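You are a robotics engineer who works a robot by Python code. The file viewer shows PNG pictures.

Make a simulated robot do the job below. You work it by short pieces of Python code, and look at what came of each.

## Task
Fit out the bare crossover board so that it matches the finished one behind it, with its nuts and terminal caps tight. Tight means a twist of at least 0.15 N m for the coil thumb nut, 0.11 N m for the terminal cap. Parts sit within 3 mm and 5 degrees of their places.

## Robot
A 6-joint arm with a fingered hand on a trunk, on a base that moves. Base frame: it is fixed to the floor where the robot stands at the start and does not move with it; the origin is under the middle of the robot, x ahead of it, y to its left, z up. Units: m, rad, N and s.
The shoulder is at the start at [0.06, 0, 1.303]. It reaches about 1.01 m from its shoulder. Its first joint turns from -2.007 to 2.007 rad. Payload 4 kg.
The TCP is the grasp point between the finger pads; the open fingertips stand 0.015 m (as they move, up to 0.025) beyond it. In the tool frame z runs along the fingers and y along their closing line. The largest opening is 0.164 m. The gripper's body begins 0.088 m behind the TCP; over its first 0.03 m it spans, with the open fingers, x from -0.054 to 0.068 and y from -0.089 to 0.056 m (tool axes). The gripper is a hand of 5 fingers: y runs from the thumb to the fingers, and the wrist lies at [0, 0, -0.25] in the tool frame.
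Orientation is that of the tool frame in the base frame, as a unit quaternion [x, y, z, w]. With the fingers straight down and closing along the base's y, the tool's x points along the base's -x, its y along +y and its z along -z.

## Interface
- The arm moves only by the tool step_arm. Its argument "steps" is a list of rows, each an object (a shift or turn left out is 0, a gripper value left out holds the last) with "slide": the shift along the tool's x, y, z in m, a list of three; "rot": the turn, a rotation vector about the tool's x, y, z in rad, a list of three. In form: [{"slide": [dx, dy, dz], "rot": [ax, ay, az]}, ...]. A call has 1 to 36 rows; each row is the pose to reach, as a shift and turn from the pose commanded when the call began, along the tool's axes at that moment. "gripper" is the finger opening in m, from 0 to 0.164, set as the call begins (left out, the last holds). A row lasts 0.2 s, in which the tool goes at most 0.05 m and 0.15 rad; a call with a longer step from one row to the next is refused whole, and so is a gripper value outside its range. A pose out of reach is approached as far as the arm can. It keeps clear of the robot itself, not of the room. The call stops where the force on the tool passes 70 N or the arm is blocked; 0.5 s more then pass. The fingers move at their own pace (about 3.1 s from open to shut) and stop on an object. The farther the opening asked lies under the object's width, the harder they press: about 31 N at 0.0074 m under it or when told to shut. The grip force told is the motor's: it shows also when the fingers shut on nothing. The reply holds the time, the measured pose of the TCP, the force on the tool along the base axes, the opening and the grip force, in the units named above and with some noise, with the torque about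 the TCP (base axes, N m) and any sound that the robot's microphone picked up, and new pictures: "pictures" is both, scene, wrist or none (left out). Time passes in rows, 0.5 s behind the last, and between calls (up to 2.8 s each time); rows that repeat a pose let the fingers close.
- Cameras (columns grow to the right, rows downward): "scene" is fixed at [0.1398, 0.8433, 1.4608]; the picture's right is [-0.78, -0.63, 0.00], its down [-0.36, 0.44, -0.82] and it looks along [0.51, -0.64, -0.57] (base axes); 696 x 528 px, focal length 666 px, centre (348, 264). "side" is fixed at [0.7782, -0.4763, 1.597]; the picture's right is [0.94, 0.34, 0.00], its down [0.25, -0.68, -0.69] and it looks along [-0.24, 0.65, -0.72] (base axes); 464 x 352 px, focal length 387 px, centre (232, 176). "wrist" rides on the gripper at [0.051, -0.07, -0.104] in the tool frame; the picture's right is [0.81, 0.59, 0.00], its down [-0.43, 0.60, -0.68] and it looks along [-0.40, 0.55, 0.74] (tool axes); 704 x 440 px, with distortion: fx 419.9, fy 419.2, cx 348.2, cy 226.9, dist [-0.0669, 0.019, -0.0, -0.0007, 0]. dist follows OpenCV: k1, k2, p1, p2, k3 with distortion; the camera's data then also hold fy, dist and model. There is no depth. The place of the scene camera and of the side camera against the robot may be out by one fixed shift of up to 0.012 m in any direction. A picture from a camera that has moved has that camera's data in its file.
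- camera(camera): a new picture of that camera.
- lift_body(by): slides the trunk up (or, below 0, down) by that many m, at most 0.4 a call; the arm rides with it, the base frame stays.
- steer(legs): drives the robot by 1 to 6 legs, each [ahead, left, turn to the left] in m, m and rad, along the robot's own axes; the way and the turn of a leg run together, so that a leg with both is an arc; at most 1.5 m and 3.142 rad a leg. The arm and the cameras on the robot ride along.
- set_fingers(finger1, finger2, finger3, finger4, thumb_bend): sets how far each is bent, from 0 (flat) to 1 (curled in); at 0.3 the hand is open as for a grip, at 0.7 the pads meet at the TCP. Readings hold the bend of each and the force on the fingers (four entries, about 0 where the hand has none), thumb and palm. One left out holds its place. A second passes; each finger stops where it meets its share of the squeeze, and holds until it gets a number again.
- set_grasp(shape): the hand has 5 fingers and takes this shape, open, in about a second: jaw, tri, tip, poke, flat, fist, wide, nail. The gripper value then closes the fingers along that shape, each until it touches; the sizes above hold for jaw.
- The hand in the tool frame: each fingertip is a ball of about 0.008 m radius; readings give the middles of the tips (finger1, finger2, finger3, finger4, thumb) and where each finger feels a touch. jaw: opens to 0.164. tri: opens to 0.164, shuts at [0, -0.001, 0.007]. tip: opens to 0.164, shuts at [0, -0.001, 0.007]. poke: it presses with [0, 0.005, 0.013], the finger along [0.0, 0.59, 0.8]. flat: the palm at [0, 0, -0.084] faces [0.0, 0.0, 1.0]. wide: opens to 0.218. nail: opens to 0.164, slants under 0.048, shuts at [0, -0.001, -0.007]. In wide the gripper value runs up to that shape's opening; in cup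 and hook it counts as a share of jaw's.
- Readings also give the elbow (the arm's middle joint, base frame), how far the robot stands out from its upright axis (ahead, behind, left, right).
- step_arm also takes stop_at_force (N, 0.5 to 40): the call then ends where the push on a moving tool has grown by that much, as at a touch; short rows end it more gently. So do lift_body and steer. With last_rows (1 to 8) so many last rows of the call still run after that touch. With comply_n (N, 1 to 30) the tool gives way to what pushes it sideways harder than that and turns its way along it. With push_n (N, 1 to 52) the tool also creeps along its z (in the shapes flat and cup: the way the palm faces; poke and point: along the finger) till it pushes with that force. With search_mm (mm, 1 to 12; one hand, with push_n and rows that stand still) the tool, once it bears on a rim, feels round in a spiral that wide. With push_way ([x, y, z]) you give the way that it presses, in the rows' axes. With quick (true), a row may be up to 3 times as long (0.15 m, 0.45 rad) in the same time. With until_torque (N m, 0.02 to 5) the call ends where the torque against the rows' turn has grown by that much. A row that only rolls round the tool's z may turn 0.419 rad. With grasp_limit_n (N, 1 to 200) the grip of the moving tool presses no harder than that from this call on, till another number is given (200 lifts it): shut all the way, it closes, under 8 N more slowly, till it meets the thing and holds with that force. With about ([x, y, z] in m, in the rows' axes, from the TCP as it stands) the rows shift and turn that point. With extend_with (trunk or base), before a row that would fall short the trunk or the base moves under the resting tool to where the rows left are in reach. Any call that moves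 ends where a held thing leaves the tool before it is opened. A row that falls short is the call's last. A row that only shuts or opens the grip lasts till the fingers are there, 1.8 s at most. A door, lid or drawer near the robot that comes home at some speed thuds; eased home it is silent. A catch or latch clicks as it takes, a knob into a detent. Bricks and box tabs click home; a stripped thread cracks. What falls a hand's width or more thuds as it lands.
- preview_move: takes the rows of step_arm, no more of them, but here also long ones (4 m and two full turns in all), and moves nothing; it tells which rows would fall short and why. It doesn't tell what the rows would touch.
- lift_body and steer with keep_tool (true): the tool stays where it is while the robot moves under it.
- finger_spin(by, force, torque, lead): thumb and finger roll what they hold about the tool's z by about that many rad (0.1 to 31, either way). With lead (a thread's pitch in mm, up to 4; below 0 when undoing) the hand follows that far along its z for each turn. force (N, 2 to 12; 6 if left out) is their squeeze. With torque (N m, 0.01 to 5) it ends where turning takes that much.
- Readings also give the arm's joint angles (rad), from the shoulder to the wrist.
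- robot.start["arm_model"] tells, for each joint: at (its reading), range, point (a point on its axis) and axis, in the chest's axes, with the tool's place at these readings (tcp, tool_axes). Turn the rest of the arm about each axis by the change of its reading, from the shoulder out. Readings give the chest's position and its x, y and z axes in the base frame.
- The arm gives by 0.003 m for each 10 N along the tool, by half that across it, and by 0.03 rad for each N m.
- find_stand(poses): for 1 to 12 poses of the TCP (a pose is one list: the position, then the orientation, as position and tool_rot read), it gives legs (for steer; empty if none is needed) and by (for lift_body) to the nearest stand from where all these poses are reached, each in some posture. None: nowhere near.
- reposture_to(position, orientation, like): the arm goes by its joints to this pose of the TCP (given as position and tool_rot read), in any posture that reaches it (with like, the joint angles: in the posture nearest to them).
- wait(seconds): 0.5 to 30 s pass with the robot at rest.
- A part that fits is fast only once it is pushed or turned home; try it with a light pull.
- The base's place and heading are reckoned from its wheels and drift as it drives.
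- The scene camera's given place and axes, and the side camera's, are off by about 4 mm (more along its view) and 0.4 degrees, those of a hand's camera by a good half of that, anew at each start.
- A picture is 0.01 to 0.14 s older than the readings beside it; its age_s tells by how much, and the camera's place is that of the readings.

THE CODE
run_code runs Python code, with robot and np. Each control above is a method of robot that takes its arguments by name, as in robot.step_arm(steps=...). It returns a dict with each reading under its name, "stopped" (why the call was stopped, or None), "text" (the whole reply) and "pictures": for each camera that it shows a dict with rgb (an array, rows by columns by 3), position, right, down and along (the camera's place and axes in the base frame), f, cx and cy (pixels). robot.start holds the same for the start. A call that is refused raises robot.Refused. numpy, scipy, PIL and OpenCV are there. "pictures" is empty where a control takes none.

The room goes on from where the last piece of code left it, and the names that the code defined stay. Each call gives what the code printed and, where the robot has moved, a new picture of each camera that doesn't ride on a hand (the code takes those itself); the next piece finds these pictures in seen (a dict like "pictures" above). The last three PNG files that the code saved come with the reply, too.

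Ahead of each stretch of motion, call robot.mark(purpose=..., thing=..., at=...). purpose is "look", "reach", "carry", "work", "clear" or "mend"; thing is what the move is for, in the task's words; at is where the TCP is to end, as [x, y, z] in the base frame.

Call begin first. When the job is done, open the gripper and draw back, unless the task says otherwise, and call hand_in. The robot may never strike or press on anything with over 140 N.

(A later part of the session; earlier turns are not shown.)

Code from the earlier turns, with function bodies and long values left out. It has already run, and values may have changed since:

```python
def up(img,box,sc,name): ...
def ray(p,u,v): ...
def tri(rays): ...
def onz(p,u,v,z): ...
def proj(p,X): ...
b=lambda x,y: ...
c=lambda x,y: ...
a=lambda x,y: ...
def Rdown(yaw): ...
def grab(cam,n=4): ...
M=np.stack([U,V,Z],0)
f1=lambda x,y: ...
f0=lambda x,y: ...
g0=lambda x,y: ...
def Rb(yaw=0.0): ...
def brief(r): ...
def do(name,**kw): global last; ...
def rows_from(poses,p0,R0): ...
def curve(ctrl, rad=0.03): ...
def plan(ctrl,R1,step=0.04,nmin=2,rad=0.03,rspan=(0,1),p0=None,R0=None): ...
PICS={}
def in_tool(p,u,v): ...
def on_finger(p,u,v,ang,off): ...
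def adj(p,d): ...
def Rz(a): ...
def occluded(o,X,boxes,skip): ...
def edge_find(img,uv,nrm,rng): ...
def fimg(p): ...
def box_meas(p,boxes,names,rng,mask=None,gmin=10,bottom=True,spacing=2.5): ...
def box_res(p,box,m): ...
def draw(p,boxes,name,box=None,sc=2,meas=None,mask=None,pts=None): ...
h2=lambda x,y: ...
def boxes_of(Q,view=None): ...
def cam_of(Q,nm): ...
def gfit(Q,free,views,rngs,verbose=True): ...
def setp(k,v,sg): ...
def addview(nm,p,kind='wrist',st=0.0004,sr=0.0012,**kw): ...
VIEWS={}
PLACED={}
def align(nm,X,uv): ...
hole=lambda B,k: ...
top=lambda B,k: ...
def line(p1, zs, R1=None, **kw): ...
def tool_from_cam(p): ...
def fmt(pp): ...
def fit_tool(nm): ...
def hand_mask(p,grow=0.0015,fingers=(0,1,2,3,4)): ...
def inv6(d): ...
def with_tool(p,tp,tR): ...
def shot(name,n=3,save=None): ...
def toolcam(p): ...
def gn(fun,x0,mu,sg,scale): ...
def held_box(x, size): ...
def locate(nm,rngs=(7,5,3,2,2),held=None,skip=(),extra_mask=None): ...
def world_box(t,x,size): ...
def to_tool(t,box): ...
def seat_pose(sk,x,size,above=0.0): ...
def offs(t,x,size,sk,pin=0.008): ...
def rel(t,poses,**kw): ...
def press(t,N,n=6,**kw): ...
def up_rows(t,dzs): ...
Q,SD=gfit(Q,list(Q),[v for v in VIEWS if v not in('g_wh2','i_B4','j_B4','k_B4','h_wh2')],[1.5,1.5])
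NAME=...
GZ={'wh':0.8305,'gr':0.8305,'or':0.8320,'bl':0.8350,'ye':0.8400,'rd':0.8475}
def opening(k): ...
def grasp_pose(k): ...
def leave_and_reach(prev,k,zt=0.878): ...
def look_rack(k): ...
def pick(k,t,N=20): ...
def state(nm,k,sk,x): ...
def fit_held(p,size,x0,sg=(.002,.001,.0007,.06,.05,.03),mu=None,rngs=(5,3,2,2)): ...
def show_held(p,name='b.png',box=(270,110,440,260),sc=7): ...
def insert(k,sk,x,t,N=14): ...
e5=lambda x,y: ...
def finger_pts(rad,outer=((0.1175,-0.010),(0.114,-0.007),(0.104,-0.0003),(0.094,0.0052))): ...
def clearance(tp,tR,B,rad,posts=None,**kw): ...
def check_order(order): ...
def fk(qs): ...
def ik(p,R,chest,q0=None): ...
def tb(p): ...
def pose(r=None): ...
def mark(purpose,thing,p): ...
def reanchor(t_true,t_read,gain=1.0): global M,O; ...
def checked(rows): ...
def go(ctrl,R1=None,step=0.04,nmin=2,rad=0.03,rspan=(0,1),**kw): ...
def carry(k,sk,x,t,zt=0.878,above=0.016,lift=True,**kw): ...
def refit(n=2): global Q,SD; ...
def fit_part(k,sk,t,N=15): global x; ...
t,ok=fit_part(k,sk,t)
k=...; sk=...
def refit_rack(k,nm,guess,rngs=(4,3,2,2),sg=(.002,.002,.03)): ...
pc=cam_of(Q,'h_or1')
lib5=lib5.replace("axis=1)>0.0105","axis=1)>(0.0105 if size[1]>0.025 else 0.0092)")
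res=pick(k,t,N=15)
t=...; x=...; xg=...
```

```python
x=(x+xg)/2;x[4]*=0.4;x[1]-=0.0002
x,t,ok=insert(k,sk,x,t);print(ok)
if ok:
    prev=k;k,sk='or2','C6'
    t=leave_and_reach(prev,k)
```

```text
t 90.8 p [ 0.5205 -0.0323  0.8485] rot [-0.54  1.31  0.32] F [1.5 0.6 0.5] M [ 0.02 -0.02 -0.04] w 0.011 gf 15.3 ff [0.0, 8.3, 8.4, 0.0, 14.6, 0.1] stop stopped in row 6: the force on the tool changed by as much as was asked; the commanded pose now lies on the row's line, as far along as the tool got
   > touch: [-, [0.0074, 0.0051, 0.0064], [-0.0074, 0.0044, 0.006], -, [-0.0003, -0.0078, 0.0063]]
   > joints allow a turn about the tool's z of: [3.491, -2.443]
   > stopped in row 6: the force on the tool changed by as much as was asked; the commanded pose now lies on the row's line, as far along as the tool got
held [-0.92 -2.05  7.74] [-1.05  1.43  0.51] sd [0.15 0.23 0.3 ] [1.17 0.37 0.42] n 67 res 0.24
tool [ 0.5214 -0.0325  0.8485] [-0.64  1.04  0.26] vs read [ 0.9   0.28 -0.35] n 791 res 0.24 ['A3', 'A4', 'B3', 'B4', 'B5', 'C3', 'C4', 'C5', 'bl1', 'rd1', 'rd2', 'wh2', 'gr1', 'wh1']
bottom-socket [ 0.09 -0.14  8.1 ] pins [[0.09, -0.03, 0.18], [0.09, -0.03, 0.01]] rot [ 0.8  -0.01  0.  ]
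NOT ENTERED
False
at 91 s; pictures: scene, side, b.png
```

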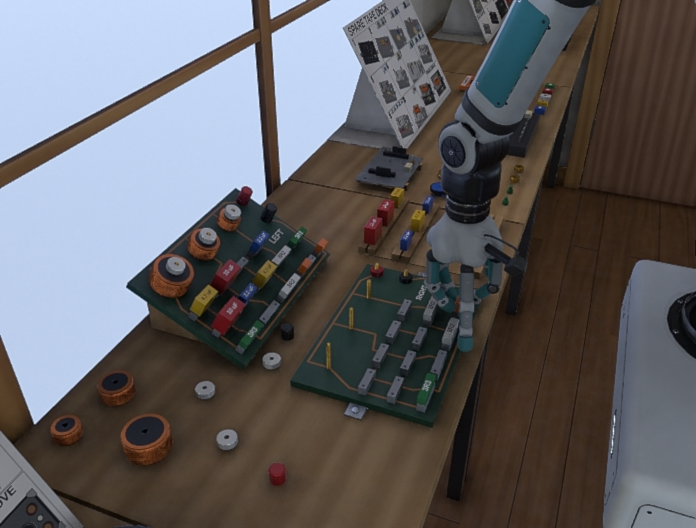

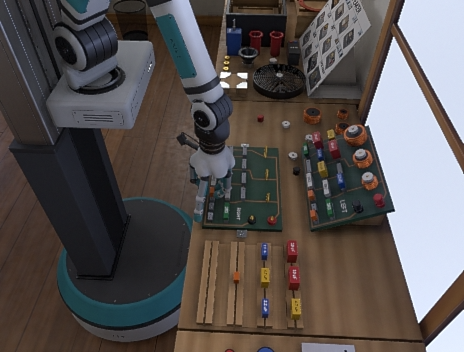

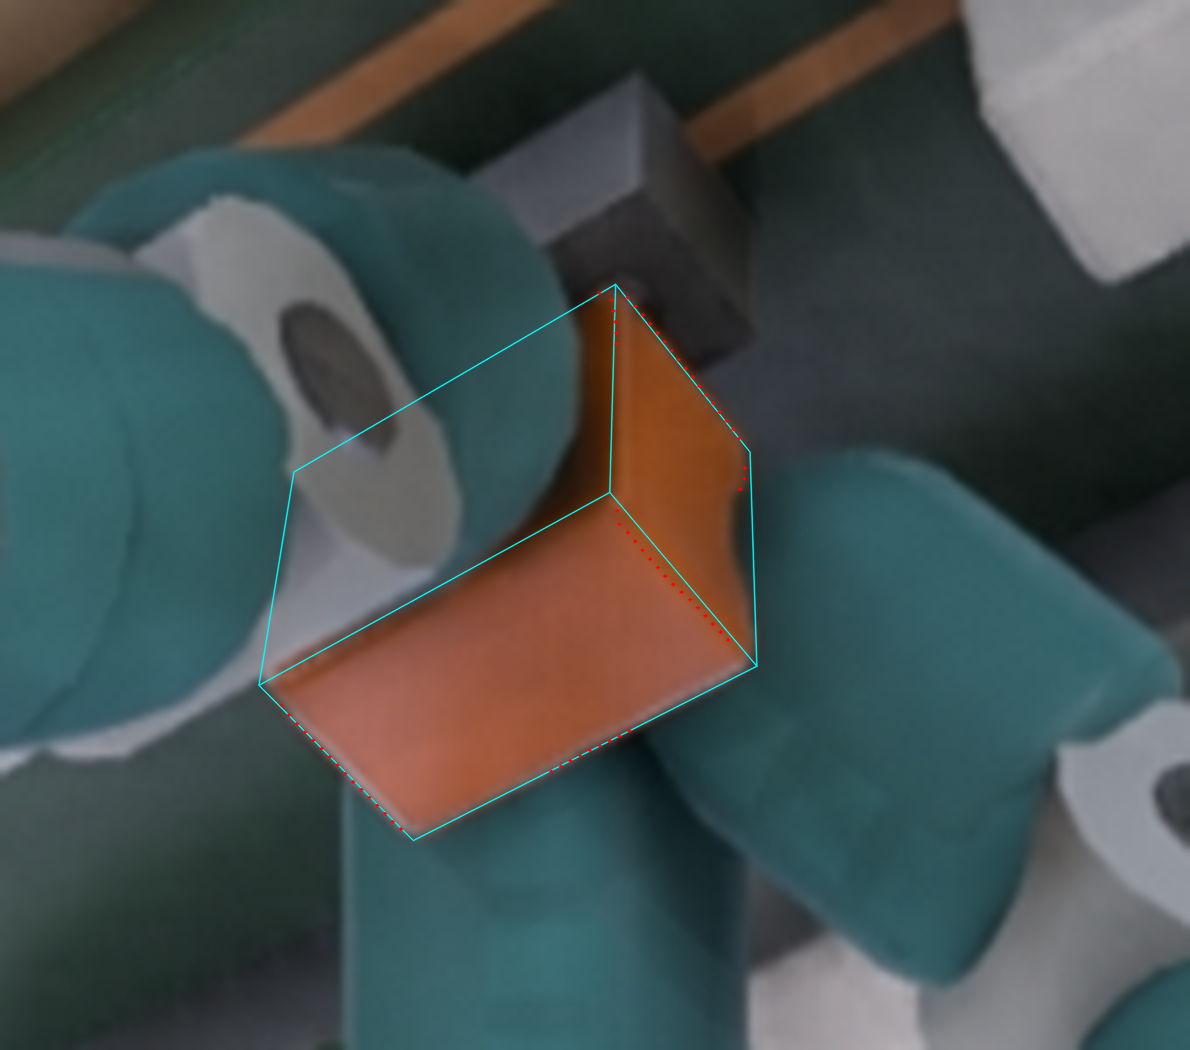

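```python
r=press(t,10,6)
x,t,o=state('j',k,sk,x);show_held(PICS['j'])
```

```text
t 92.2 p [ 0.5219 -0.0318  0.845 ] rot [-0.72  1.18  0.32] F [ 1.7 -1.2  6.5] M [-0.01 -0.02  0.01] w 0.0115 gf 14.9 ff [0.1, 9.1, 10.4, 0.1, 16.7, 0.1] stop None
   > mean force: [1.4, 0.22, 5.28]
   > touch: [-, [0.0068, 0.005, 0.0063], [-0.0075, 0.004, 0.0062], -, [0.0, -0.0079, 0.0061]]
   > joints allow a turn about the tool's z of: [3.491, -2.443]
held [-1.14 -2.12  7.4 ] [-1.37  2.07  0.58] sd [0.15 0.24 0.3 ] [1.21 0.36 0.43] n 66 res 0.22
tool [ 0.5214 -0.0322  0.8443] [-0.74  1.    0.28] vs read [-0.48 -0.23 -0.91] n 789 res 0.24 ['A4', 'B3', 'B4', 'B5', 'C3', 'C4', 'C5', 'bl1', 'rd1', 'wh2', 'gr1', 'wh1']
bottom-socket [ 0.09 -0.03  4.31] pins [[0.14, 0.16, -3.55], [0.13, 0.16, -3.83]] rot [ 1.33 -0.37 -0.05]
at 92 s; pictures: scene, side, b.png
```

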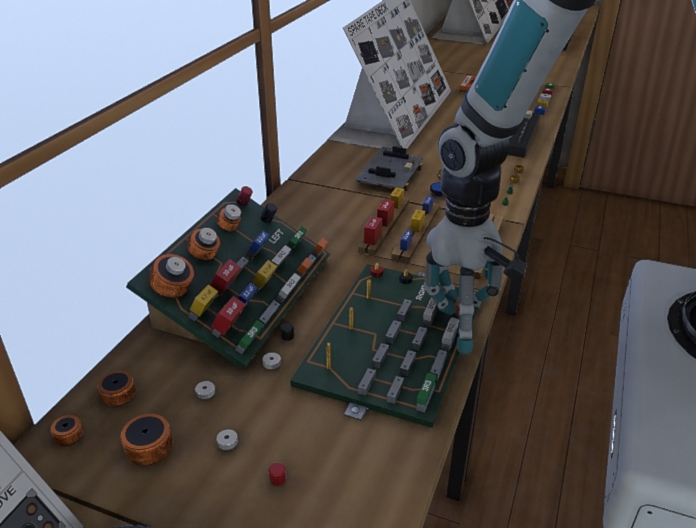

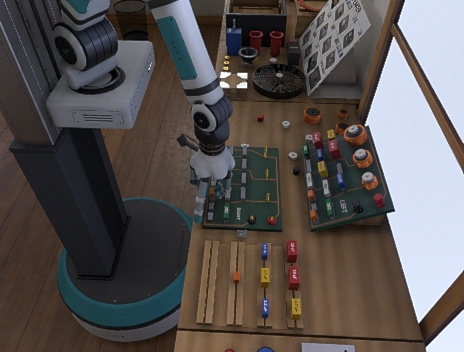

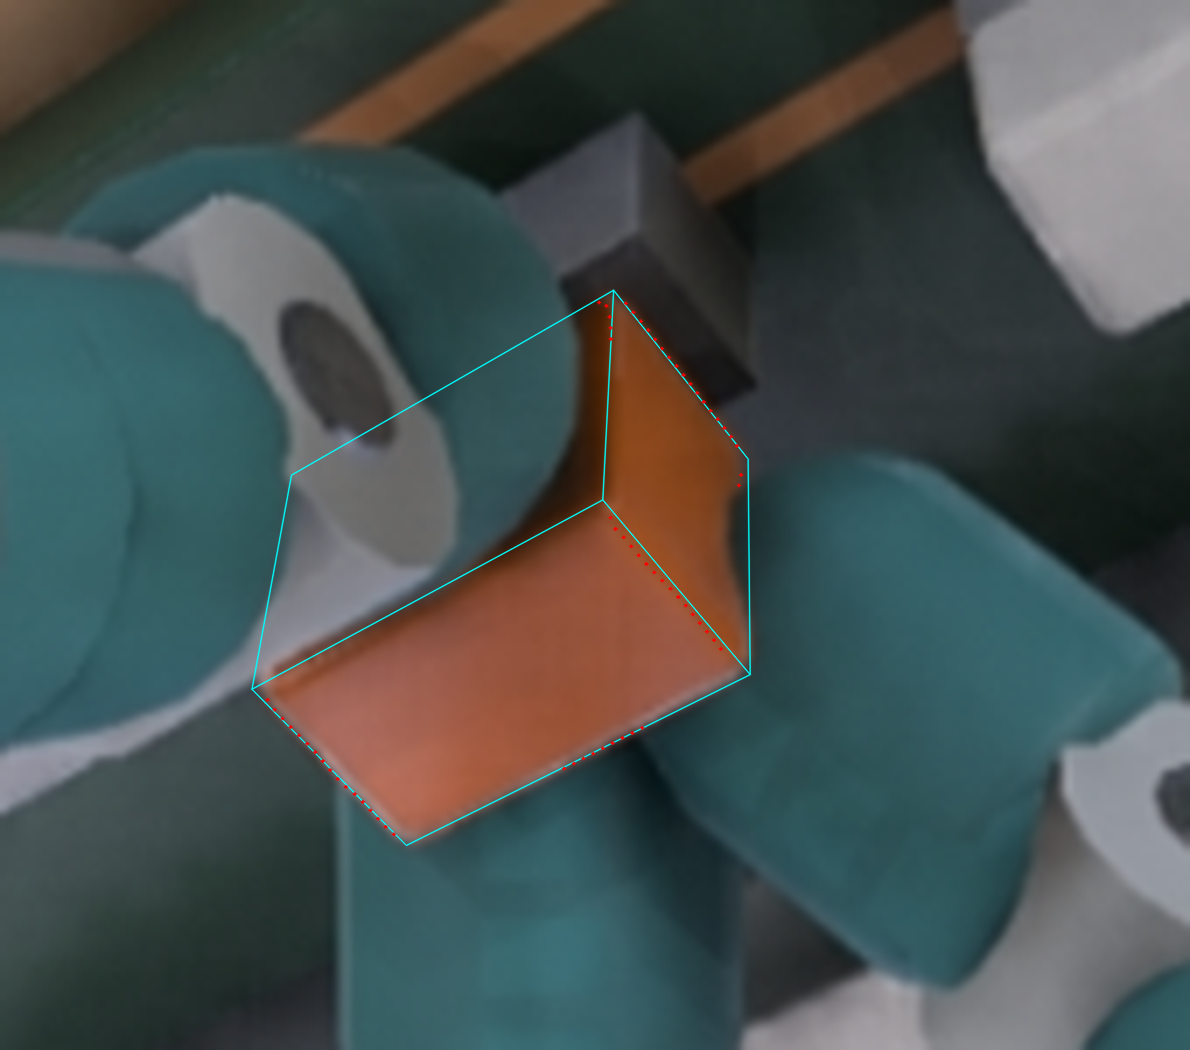

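```python
lib7=r'''
def home(k,sk,x,t,N=15,n=7):
    r=press(t,N,n);heard='heard' in r['text']
    x,t,o=state('j',k,sk,x);show_held(PICS['j'])
    if not heard or o[2]>0.0016: print('NOT HOME');return x,t,False
    F=(M@np.array(r['ft_force']))[2];d=0.0004*(F+2.0)+0.0012
    r=do('step_arm',steps=up_rows(t,[d*0.55,d,d,d]))
    x,t,o=state('k',k,sk,x)
    ok=o[2]<0.0018
    if ok: PLACED[k]=sk
    return x,t,ok
def insert(k,sk,x,t,N=15):
    size=Q['size_'+k[:2]];ps,Rs=seat_pose(sk,x,size);h0=t[0][2]-ps[2]
    mark('work',NAME[k[:2]],ps)
    dzs=[h0-0.002]+[d for d in(0.0115,0.009,0.007,0.005,0.003,0.001,-0.001) if d<h0-0.003]
    r=rel(t,[(ps+[0,0,dz],Rs) for dz in dzs],stop_at_force=4)
    x,t,o=state('i',k,sk,x)
    if o[2]>0.0088 or np.hypot(o[0],o[1])>0.0012: print('NOT ENTERED');show_held(PICS['i']);return x,t,False
    return home(k,sk,x,t,N)
'''
open('lib7.py','w').write(lib7);exec(lib7)
x,t,ok=home(k,sk,x,t,15,5);print(ok)
if ok:
    prev=k;k,sk='or2','C6'
    t=leave_and_reach(prev,k)
```

```text
t 93.6 p [ 0.5211 -0.0309  0.8399] rot [-0.81  1.11  0.32] F [ 1.3 -0.2 12.9] M [-0.01  0.    0.03] w 0.0116 gf 14.1 ff [0.0, 9.6, 11.4, 0.1, 18.5, 0.0] stop None
   > mean force: [1.46, 0.21, 8.47]
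   > touch: [-, [0.0067, 0.0037, 0.006], [-0.007, 0.0035, 0.0054], -, [0.0002, -0.0082, 0.0063]]
   > joints allow a turn about the tool's z of: [3.491, -2.443]
   > heard: snap
held [-1.19 -2.12  6.96] [-1.47  2.74  0.57] sd [0.15 0.23 0.29] [1.2  0.35 0.43] n 64 res 0.15
tool [ 0.5218 -0.0323  0.8392] [-0.81  0.95  0.33] vs read [-0.35 -0.79 -0.4 ] n 758 res 0.24 ['A4', 'B3', 'B4', 'B5', 'C3', 'C4', 'C5', 'bl1', 'rd1', 'wh2', 'gr1', 'wh1']
bottom-socket [ 0.54 -0.07 -0.35] pins [[0.61, 0.2, -8.15], [0.61, 0.2, -8.55]] rot [ 1.93 -0.53  0.  ]
t 94.5 p [ 0.5215 -0.0326  0.8416] rot [-0.7   1.34  0.32] F [ 0.5 -2.1 -4. ] M [0.01 0.03 0.  ] w 0.0119 gf 14.9 ff [0.0, 8.1, 9.5, 0.1, 15.0, 0.0] stop None
   > mean force: [2.04, -1.08, -3.46]
   > touch: [-, [0.0073, 0.0052, 0.0059], [-0.0078, 0.0047, 0.0062], -, [0.0006, -0.0074, 0.0064]]
   > joints allow a turn about the tool's z of: [3.491, -2.443]
held [-1.15 -2.24  7.64] [-2.21  2.65  0.57] sd [0.14 0.23 0.3 ] [1.18 0.34 0.42] n 70 res 0.1
tool [ 0.5215 -0.032   0.8405] [-0.67  1.16  0.3 ] vs read [-0.42  0.   -0.88] n 750 res 0.25 ['A4', 'B3', 'B4', 'B5', 'C3', 'C4', 'C5', 'bl1', 'rd1', 'wh2', 'gr1', 'wh1']
bottom-socket [0.17 0.26 0.21] pins [[0.32, 0.53, -7.57], [0.31, 0.53, -7.99]] rot [ 1.97 -1.06 -0.03]
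True
t 96.4 p [ 0.5213 -0.0312  0.8407] rot [-0.7   1.34  0.32] F [0.3 0.1 0. ] M [0.   0.   0.02] w 0.0247 gf 0.0 ff [0.1, 0.0, 0.0, 0.0, 0.0, 0.1] stop None
   > mean force: [0.85, -0.55, -0.36]
   > joints allow a turn about the tool's z of: [3.491, -2.443]
t 99.3 p [ 0.5911 -0.2641  0.8556] rot [ 0.23 -0.12 -0.09] F [ 0.1 -0.3 -0.2] M [-0.02  0.03  0.  ] w 0.0246 gf 0.0 ff [0.0, 0.1, 0.0, 0.0, 0.0, 0.1] stop None
   > joints allow a turn about the tool's z of: [3.84, -2.094]
tool [ 0.5909 -0.2644  0.8552] [ 0.09 -0.12 -0.19] vs read [-0.82  0.29  0.35] n 282 res 0.21 ['or2', 'bl1', 'ye1', 'bl2', 'rd2', 'ye2']
or2 [ 0.5897 -0.2632 -0.024 ] was [ 0.5899 -0.2629 -0.001 ] n 112 tips [0.0124, 0.017, 0.007] [0.0, -0.0207, 0.0056] [0.09, 0.64, 0.64, 0.0, 0.64]
at 99 s; pictures: scene, side, b.png, a.png
```

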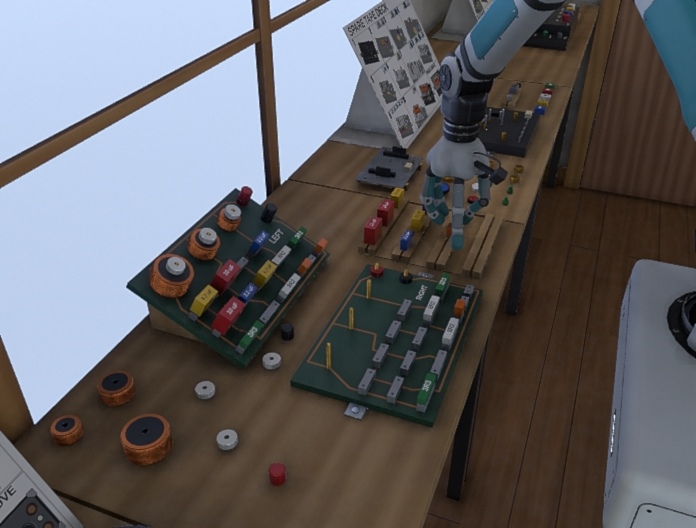

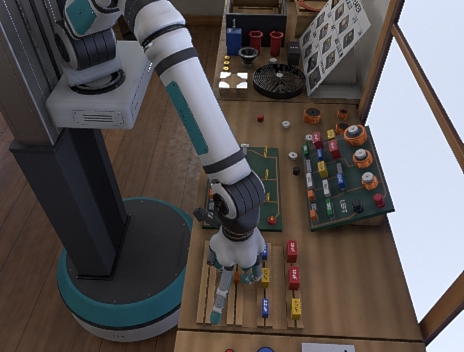

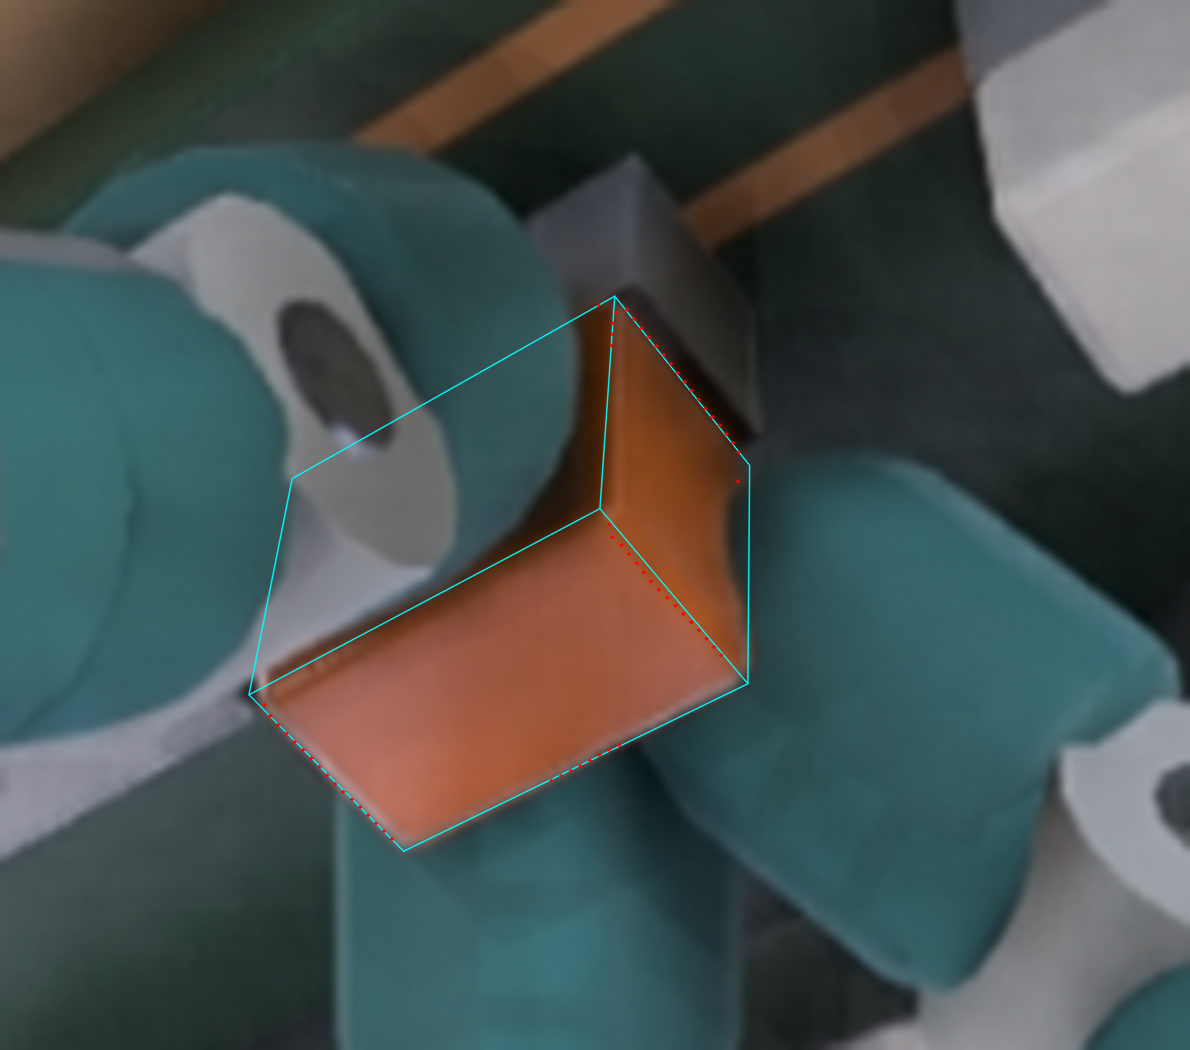

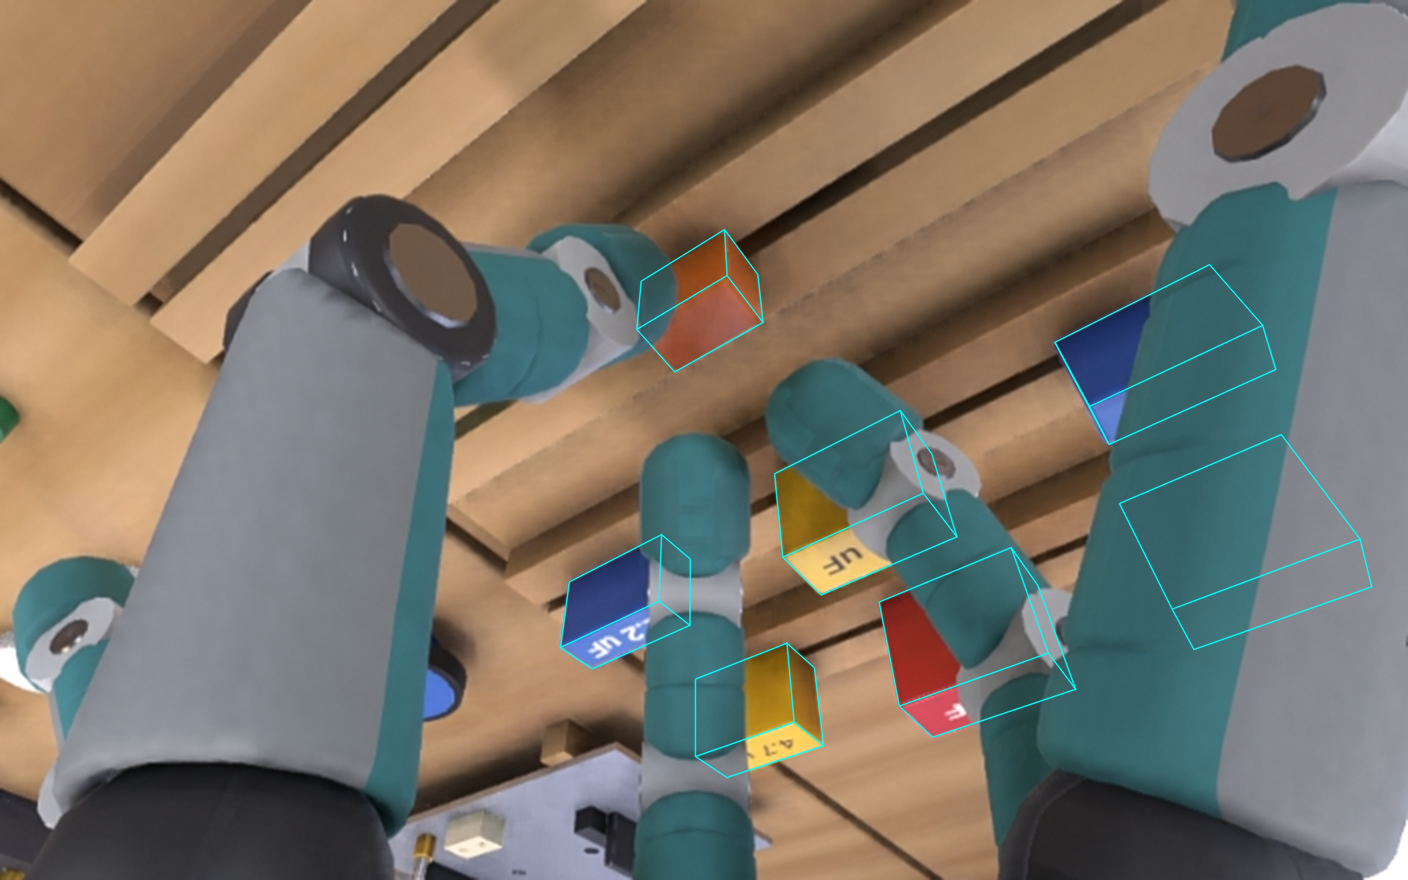

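```python
def fit_part(k,sk,t,N=15,zt=0.878):
    global x
    res=pick(k,t,N=N)
    if not res: return t,False
    x,t=res;VIEWS.pop('g_'+k,None)
    if k[:2]=='or': x[4]*=0.3
    xg=x.copy()
    x,t=carry(k,sk,x,t,zt=zt)
    if k[:2]=='or': x[4]*=0.3
    if np.abs(x[:3]-xg[:3]).max()>0.0012 or np.abs(np.degrees(x[3:]-xg[3:])).max()>4.5: print('CHECK the part in the hand');return t,False
    x,t,ok=insert(k,sk,x,t);return t,ok
Q['p_or2'][2]=-0.004
t,ok=fit_part(k,sk,t);print(ok)
if ok:
    prev=k;k,sk='bl1','A4'
    check_order([('bl1','A4'),('bl2','B2'),('ye1','A1'),('ye2','B3'),('rd1','A2'),('rd2','B1')])
    t=leave_and_reach(prev,k,zt=0.88)
```

```text
t 100.8 p [ 0.5923 -0.2641  0.8334] rot [-0.09 -0.07 -0.19] F [0.3 0.1 0.6] M [-0.    0.02 -0.01] w 0.0246 gf 0.0 ff [0.0, 0.0, 0.0, 0.1, 0.0, 0.0] stop None
   > joints allow a turn about the tool's z of: [3.84, -2.094]
t 101.8 p [ 0.5921 -0.2642  0.8329] rot [ 0.    0.   -0.09] F [-0.4  0.1  0. ] M [-0.01  0.01 -0.03] w 0.0091 gf 14.7 ff [0.1, 5.8, 5.5, 0.0, 10.3, 0.0] stop None
   > mean force: [0.13, 0.0, 0.49]
   > touch: [-, [0.0062, 0.0045, 0.0064], [-0.0073, 0.0052, 0.0074], -, [-0.0002, -0.0068, 0.0062]]
   > joints allow a turn about the tool's z of: [3.84, -2.094]
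[0.1, 0.68, 0.68, 0.08, 0.68] [[0.1077, -0.0349, -0.005], [0.0068, 0.0101, 0.0067], [-0.0073, 0.0113, 0.0073], [-0.11, -0.0357, -0.0074], [0.0007, -0.0134, 0.007]]
held [-0.32 -2.38  9.77] [ 1.09 -0.03  0.11] sd [0.16 0.26 0.33] [1.19 0.4  0.43] n 58 res 0.11
tool [ 0.592  -0.2632  0.8338] [ 0.01 -0.06 -0.11] vs read [-0.46  0.69 -0.03] n 230 res 0.22 ['bl1', 'ye1', 'bl2', 'rd2', 'ye2']
t 104.3 p [ 0.5224 -0.0966  0.8595] rot [-0.1  -0.64 -0.09] F [ 0.7 -0.3 -0.8] M [0.   0.01 0.02] w 0.009 gf 15.1 ff [0.0, 9.6, 8.3, 0.0, 15.8, 0.0] stop None
   > touch: [-, [0.0057, 0.0052, 0.0068], [-0.0064, 0.0052, 0.0057], -, [0.0004, -0.0079, 0.0055]]
   > joints allow a turn about the tool's z of: [3.665, -2.269]
[0.27, 0.68, 0.68, 0.26, 0.67]
held [-0.75 -2.39 10.  ] [1.88 0.43 0.26] sd [0.16 0.28 0.37] [1.31 0.39 0.43] n 51 res 0.23
tool [ 0.5221 -0.096   0.8587] [-0.17 -0.73 -0.18] vs read [-1.18  0.18 -1.09] n 749 res 0.23 ['A4', 'B4', 'B5', 'C4', 'C5', 'C6', 'ye1', 'rd1', 'rd2', 'ye2', 'wh2', 'gr1', 'or1']
bottom-socket [ 0.8   0.23 15.98] pins [[0.66, 0.27, 8.01], [0.62, 0.27, 7.96]] rot [ 0.27  1.15 -0.17]
t 106.2 p [ 0.5201 -0.0958  0.8491] rot [-0.09 -1.63 -0.09] F [-0.5  0.6  1. ] M [-0.02  0.04  0.01] w 0.0085 gf 14.5 ff [0.0, 8.7, 8.2, 0.0, 16.3, 0.0] stop stopped in row 7: the force on the tool changed by as much as was asked; the commanded pose now lies on the row's line, as far along as the tool got
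   > touch: [-, [0.006, 0.0036, 0.0069], [-0.007, 0.0052, 0.0061], -, [-0.0007, -0.0077, 0.0071]]
   > joints allow a turn about the tool's z of: [3.665, -2.269]
   > stopped in row 7: the force on the tool changed by as much as was asked; the commanded pose now lies on the row's line, as far along as the tool got
held [-0.77 -2.56 10.34] [1.82 0.62 0.57] sd [0.16 0.26 0.36] [1.3  0.38 0.39] n 59 res 0.26
tool [ 0.5207 -0.0963  0.8486] [-0.26 -1.77 -0.18] vs read [ 0.05 -0.19 -1.  ] n 665 res 0.25 ['B4', 'B5', 'C4', 'C5', 'C6', 'ye1', 'rd1', 'rd2', 'ye2', 'wh2', 'gr1', 'or1']
bottom-socket [-0.42 -0.09  5.47] pins [[-0.38, -0.04, -2.49], [-0.48, -0.04, -2.57]] rot [ 0.38  0.05 -0.49]
t 108.0 p [ 0.5208 -0.0972  0.8428] rot [-0.27 -1.76 -0.09] F [ 0.6 -0.2 15.3] M [-0.03  0.05  0.  ] w 0.0088 gf 15.0 ff [0.0, 12.0, 10.3, 0.0, 20.3, 0.1] stop None
   > mean force: [-0.15, 0.1, 9.55]
   > touch: [-, [0.0055, 0.0035, 0.0069], [-0.0068, 0.0045, 0.0063], -, [-0.0004, -0.0076, 0.0074]]
   > joints allow a turn about the tool's z of: [3.665, -2.269]
   > heard: snap
held [-1.02 -1.98  9.76] [2.26 1.41 0.68] sd [0.16 0.28 0.36] [1.61 0.38 0.42] n 47 res 0.26
tool [ 0.521  -0.0967  0.8418] [-0.39 -1.9  -0.17] vs read [ 0.35  0.66 -0.77] n 636 res 0.29 ['B4', 'B5', 'C4', 'C5', 'C6', 'ye1', 'rd1', 'rd2', 'wh2', 'gr1', 'or1']
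bottom-socket [ 0.41 -0.62 -0.7 ] pins [[0.43, -0.48, -8.59], [0.3, -0.48, -8.81]] rot [ 1.04  0.35 -0.58]
t 108.9 p [ 0.5217 -0.0979  0.8442] rot [-0.09 -1.63 -0.09] F [ 1.5 -1.7 -2.6] M [ 0.01 -0.03  0.04] w 0.0087 gf 15.2 ff [0.0, 9.8, 8.5, 0.1, 16.2, 0.0] stop None
   > mean force: [1.13, -0.3, -2.9]
   > touch: [-, [0.0061, 0.004, 0.0073], [-0.0064, 0.0035, 0.007], -, [0.0003, -0.0081, 0.0068]]
   > joints allow a turn about the tool's z of: [3.665, -2.269]
held [-0.79 -2.69 10.23] [2.75 1.81 0.79] sd [0.15 0.27 0.34] [1.43 0.37 0.43] n 52 res 0.17
tool [ 0.5208 -0.0966  0.8433] [-0.28 -1.73 -0.17] vs read [-0.64  0.55 -1.17] n 619 res 0.28 ['B4', 'B5', 'C4', 'C5', 'C6', 'ye1', 'rd1', 'rd2', 'wh2', 'gr1', 'or1']
bottom-socket [-0.6  -0.24  0.3 ] pins [[-0.67, -0.03, -7.53], [-0.81, -0.02, -7.85]] rot [ 1.55  1.02 -0.67]
True
bl1 A4 pick [(np.float64(-4.4), 'f1', 'blk'), (np.float64(2.8), 'f1', 'blkb')] place [(np.float64(2.2), 'f4', 'gr1'), (np.float64(8.0), 'f5', 'wh2'), (np.float64(11.1), 'f1', 'B2')]
bl2 B2 pick [(np.float64(11.6), 'f4', 'bluewheel'), (np.float64(12.5), 'f1', 'ye1')] place [(np.float64(2.2), 'f4', 'wh1'), (np.float64(7.3), 'f4', 'or1'), (np.float64(10.2), 'f1', 'gr2')]
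ye1 A1 pick [(np.float64(13.4), 'f3', 'rd2'), (np.float64(13.6), 'f2', 'rd2')] place [(np.float64(11.8), 'f4', 'bl2'), (np.float64(15.5), 'f4', 'B3'), (np.float64(17.1), 'f5', 'B1')]
ye2 B3 pick [(np.float64(8.1), 'f1', 'rd2'), (np.float64(16.0), 'f1', 'rd1')] place [(np.float64(4.1), 'f4', 'or1'), (np.float64(5.2), 'f1', 'gr2'), (np.float64(9.0), 'f5', 'wh1')]
rd1 A2 pick [(np.float64(7.9), 'f4', 'rd2'), (np.float64(9.8), 'f1', 'red')] place [(np.float64(5.4), 'f5', 'bl2'), (np.float64(11.0), 'f4', 'ye2'), (np.float64(11.8), 'f4', 'wh2')]
rd2 B1 pick [(np.float64(47.9), 'f1', 'redb'), (np.float64(49.1), 'f1', 'red')] place [(np.float64(1.4), 'f3', 'ye1'), (np.float64(1.5), 'f2', 'ye1'), (np.float64(9.8), 'f3', 'rd1')]
t 110.4 p [ 0.5203 -0.0973  0.8444] rot [-0.18 -1.69 -0.09] F [-0.5  0.2 -0.6] M [ 0.03 -0.02  0.01] w 0.0253 gf 0.2 ff [0.0, 0.0, 0.0, 0.0, 0.0, 0.0] stop None
   > mean force: [0.68, -0.11, -0.69]
   > joints allow a turn about the tool's z of: [3.665, -2.269]
t 112.4 p [ 0.6563 -0.1941  0.8599] rot [ 0.32 -0.05  0.32] F [-0.7  0.3 -0.4] M [ 0.01 -0.01  0.01] w 0.0252 gf 0.0 ff [0.1, 0.0, 0.0, 0.1, 0.0, 0.0] stop None
   > joints allow a turn about the tool's z of: [3.665, -2.269]
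tool [ 0.6552 -0.1947  0.8594] [ 0.27 -0.1   0.26] vs read [-1.01  0.43 -0.75] n 265 res 0.27 ['bl1', 'ye1', 'rd1', 'rd2', 'ye2']
bl1 [ 0.6521 -0.1955 -0.0063] was [ 0.6521 -0.1954  0.0004] n 161 tips [0.012, 0.0171, 0.0061] [-0.0005, -0.0196, 0.007] [0.0, 0.64, 0.64, 0.0, 0.64]
at 112 s; pictures: scene, side, b.png, a.png
```

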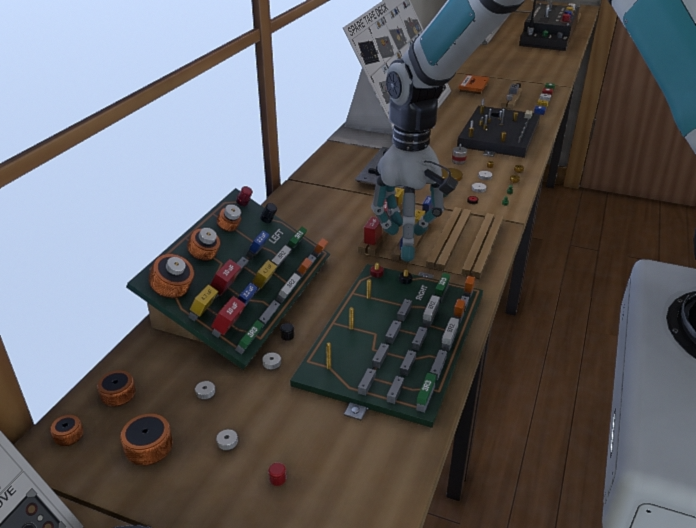

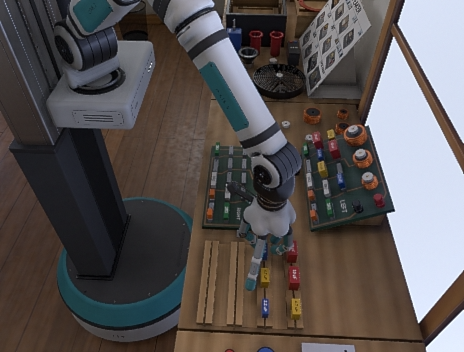

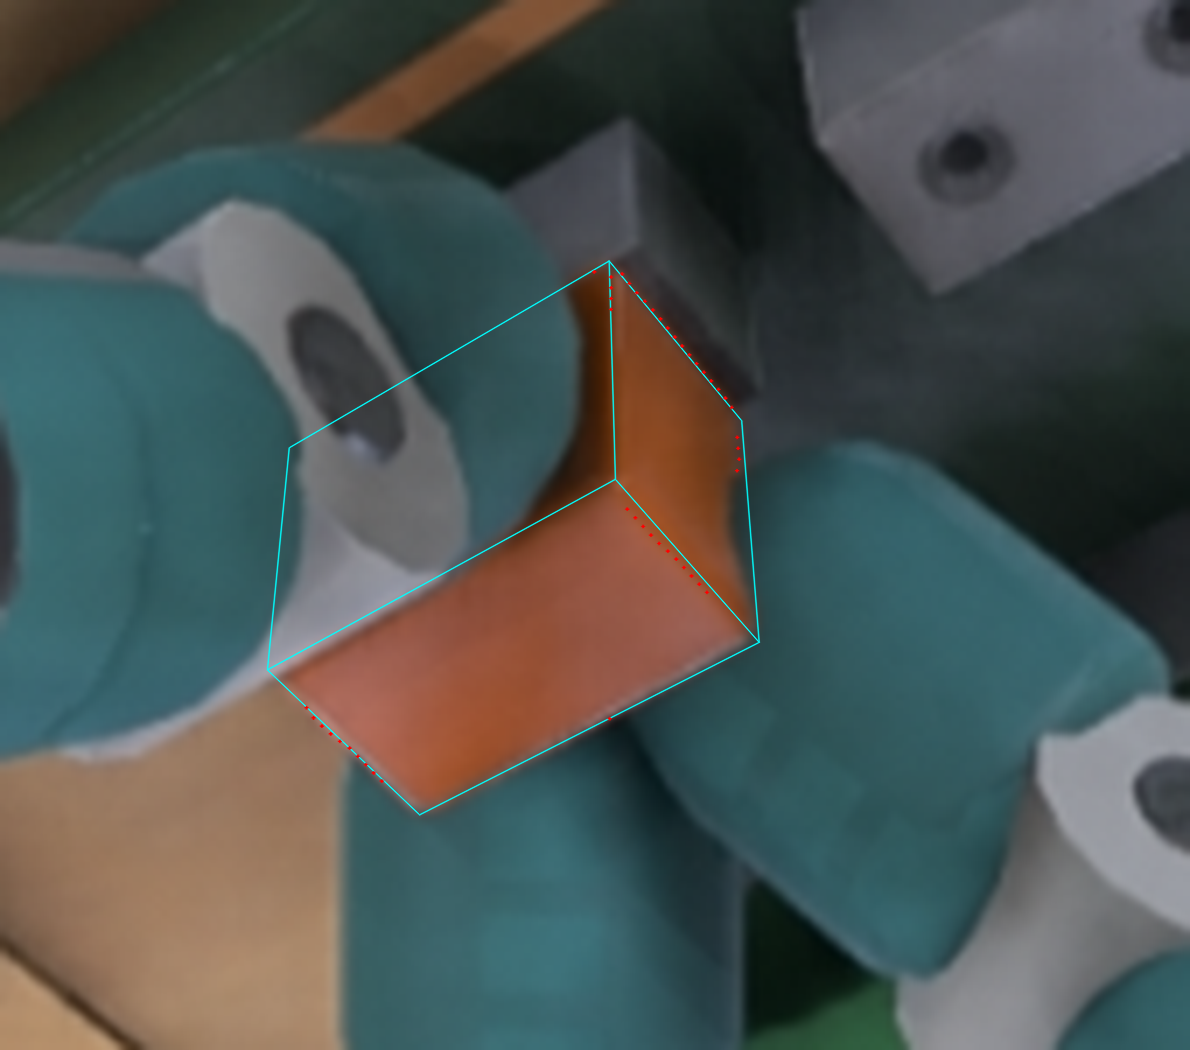

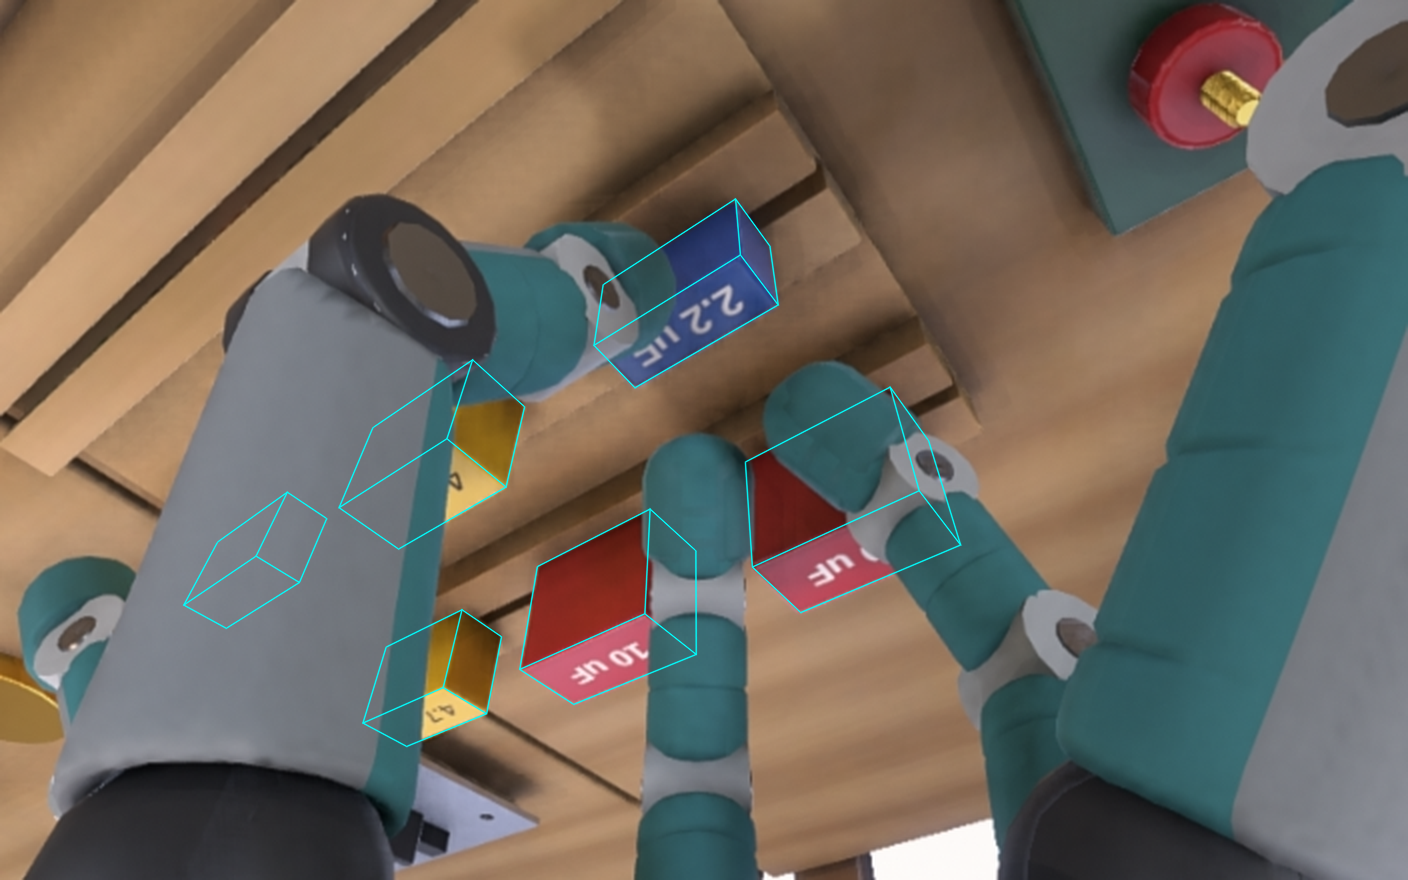

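```python
GZ['bl']=0.8386;size=Q['size_bl']
res=pick(k,t,N=10)
if res:
    x,t=res;xg=x.copy();VIEWS.pop('g_'+k,None);show_held(PICS['g_'+k],'c.png',box=(290,100,430,250),sc=7)
    x,t=carry(k,sk,x,t,zt=0.884,grasp_limit_n=15);show_held(PICS['s_'+sk],'b.png',box=(290,90,430,250),sc=7)
```

```text
t 113.9 p [ 0.653  -0.1963  0.8376] rot [-0.02 -0.16 -0.67] F [ 0.5 -0.4  0.1] M [0.   0.   0.03] w 0.0252 gf 0.1 ff [0.1, 0.0, 0.1, 0.0, 0.1, 0.1] stop None
   > joints allow a turn about the tool's z of: [3.665, -2.269]
t 115.0 p [ 0.653  -0.1963  0.8378] rot [-0.02 -0.16 -0.67] F [ 0.1 -0.1  0.6] M [-0.01  0.01  0.01] w 0.0125 gf 10.4 ff [0.0, 3.7, 3.1, 0.1, 6.9, 0.0] stop None
   > mean force: [0.04, 0.13, 0.33]
   > touch: [-, [0.0075, 0.0055, 0.006], [-0.0079, 0.0061, 0.0059], -, [0.0004, -0.0081, 0.0061]]
   > joints allow a turn about the tool's z of: [3.665, -2.269]
[0.06, 0.67, 0.67, 0.0, 0.67] [[0.1101, -0.0355, -0.0089], [0.0081, 0.0126, 0.0062], [-0.0084, 0.0125, 0.006], [-0.111, -0.0366, -0.0087], [0.0006, -0.0126, 0.0062]]
held [ 0.05 -1.46 12.87] [ 0.91  0.49 -0.01] sd [0.09 0.17 0.21] [0.44 0.27 0.3 ] n 124 res 0.12
tool [ 0.6534 -0.1957  0.8388] [-0.11 -0.18 -0.51] vs read [-0.65  0.22 -0.05] n 178 res 0.26 ['rd1', 'rd2', 'ye2']
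t 117.5 p [ 0.602  -0.0162  0.8647] rot [-0.18 -0.14 -0.67] F [-0.3  0.4  0.1] M [-0.    0.02  0.  ] w 0.0125 gf 15.3 ff [0.0, 7.6, 7.1, 0.0, 14.4, 0.0] stop None
   > touch: [-, [0.0068, 0.006, 0.0062], [-0.0079, 0.0064, 0.006], -, [0.0004, -0.0065, 0.0064]]
   > joints allow a turn about the tool's z of: [3.316, -2.443]
[0.27, 0.68, 0.68, 0.18, 0.67]
held [ 0.06 -1.76 11.95] [0.12 1.13 0.03] sd [0.1  0.16 0.23] [0.41 0.26 0.32] n 119 res 0.16
tool [ 0.6014 -0.017   0.8646] [-0.29 -0.16 -0.6 ] vs read [-0.7  -0.64 -0.09] n 764 res 0.15 ['A3', 'A4', 'B4', 'B5', 'C4', 'C5', 'C6', 'rd1', 'wh2', 'gr1', 'or1', 'or2']
bottom-socket [ 0.54 -0.06 17.67] pins [[0.64, 0.06, 9.87], [0.46, 0.06, 9.47]] rot [ 0.85 -0.04 -0.36]
at 118 s; pictures: scene, side, c.png, a.png, b.png
```

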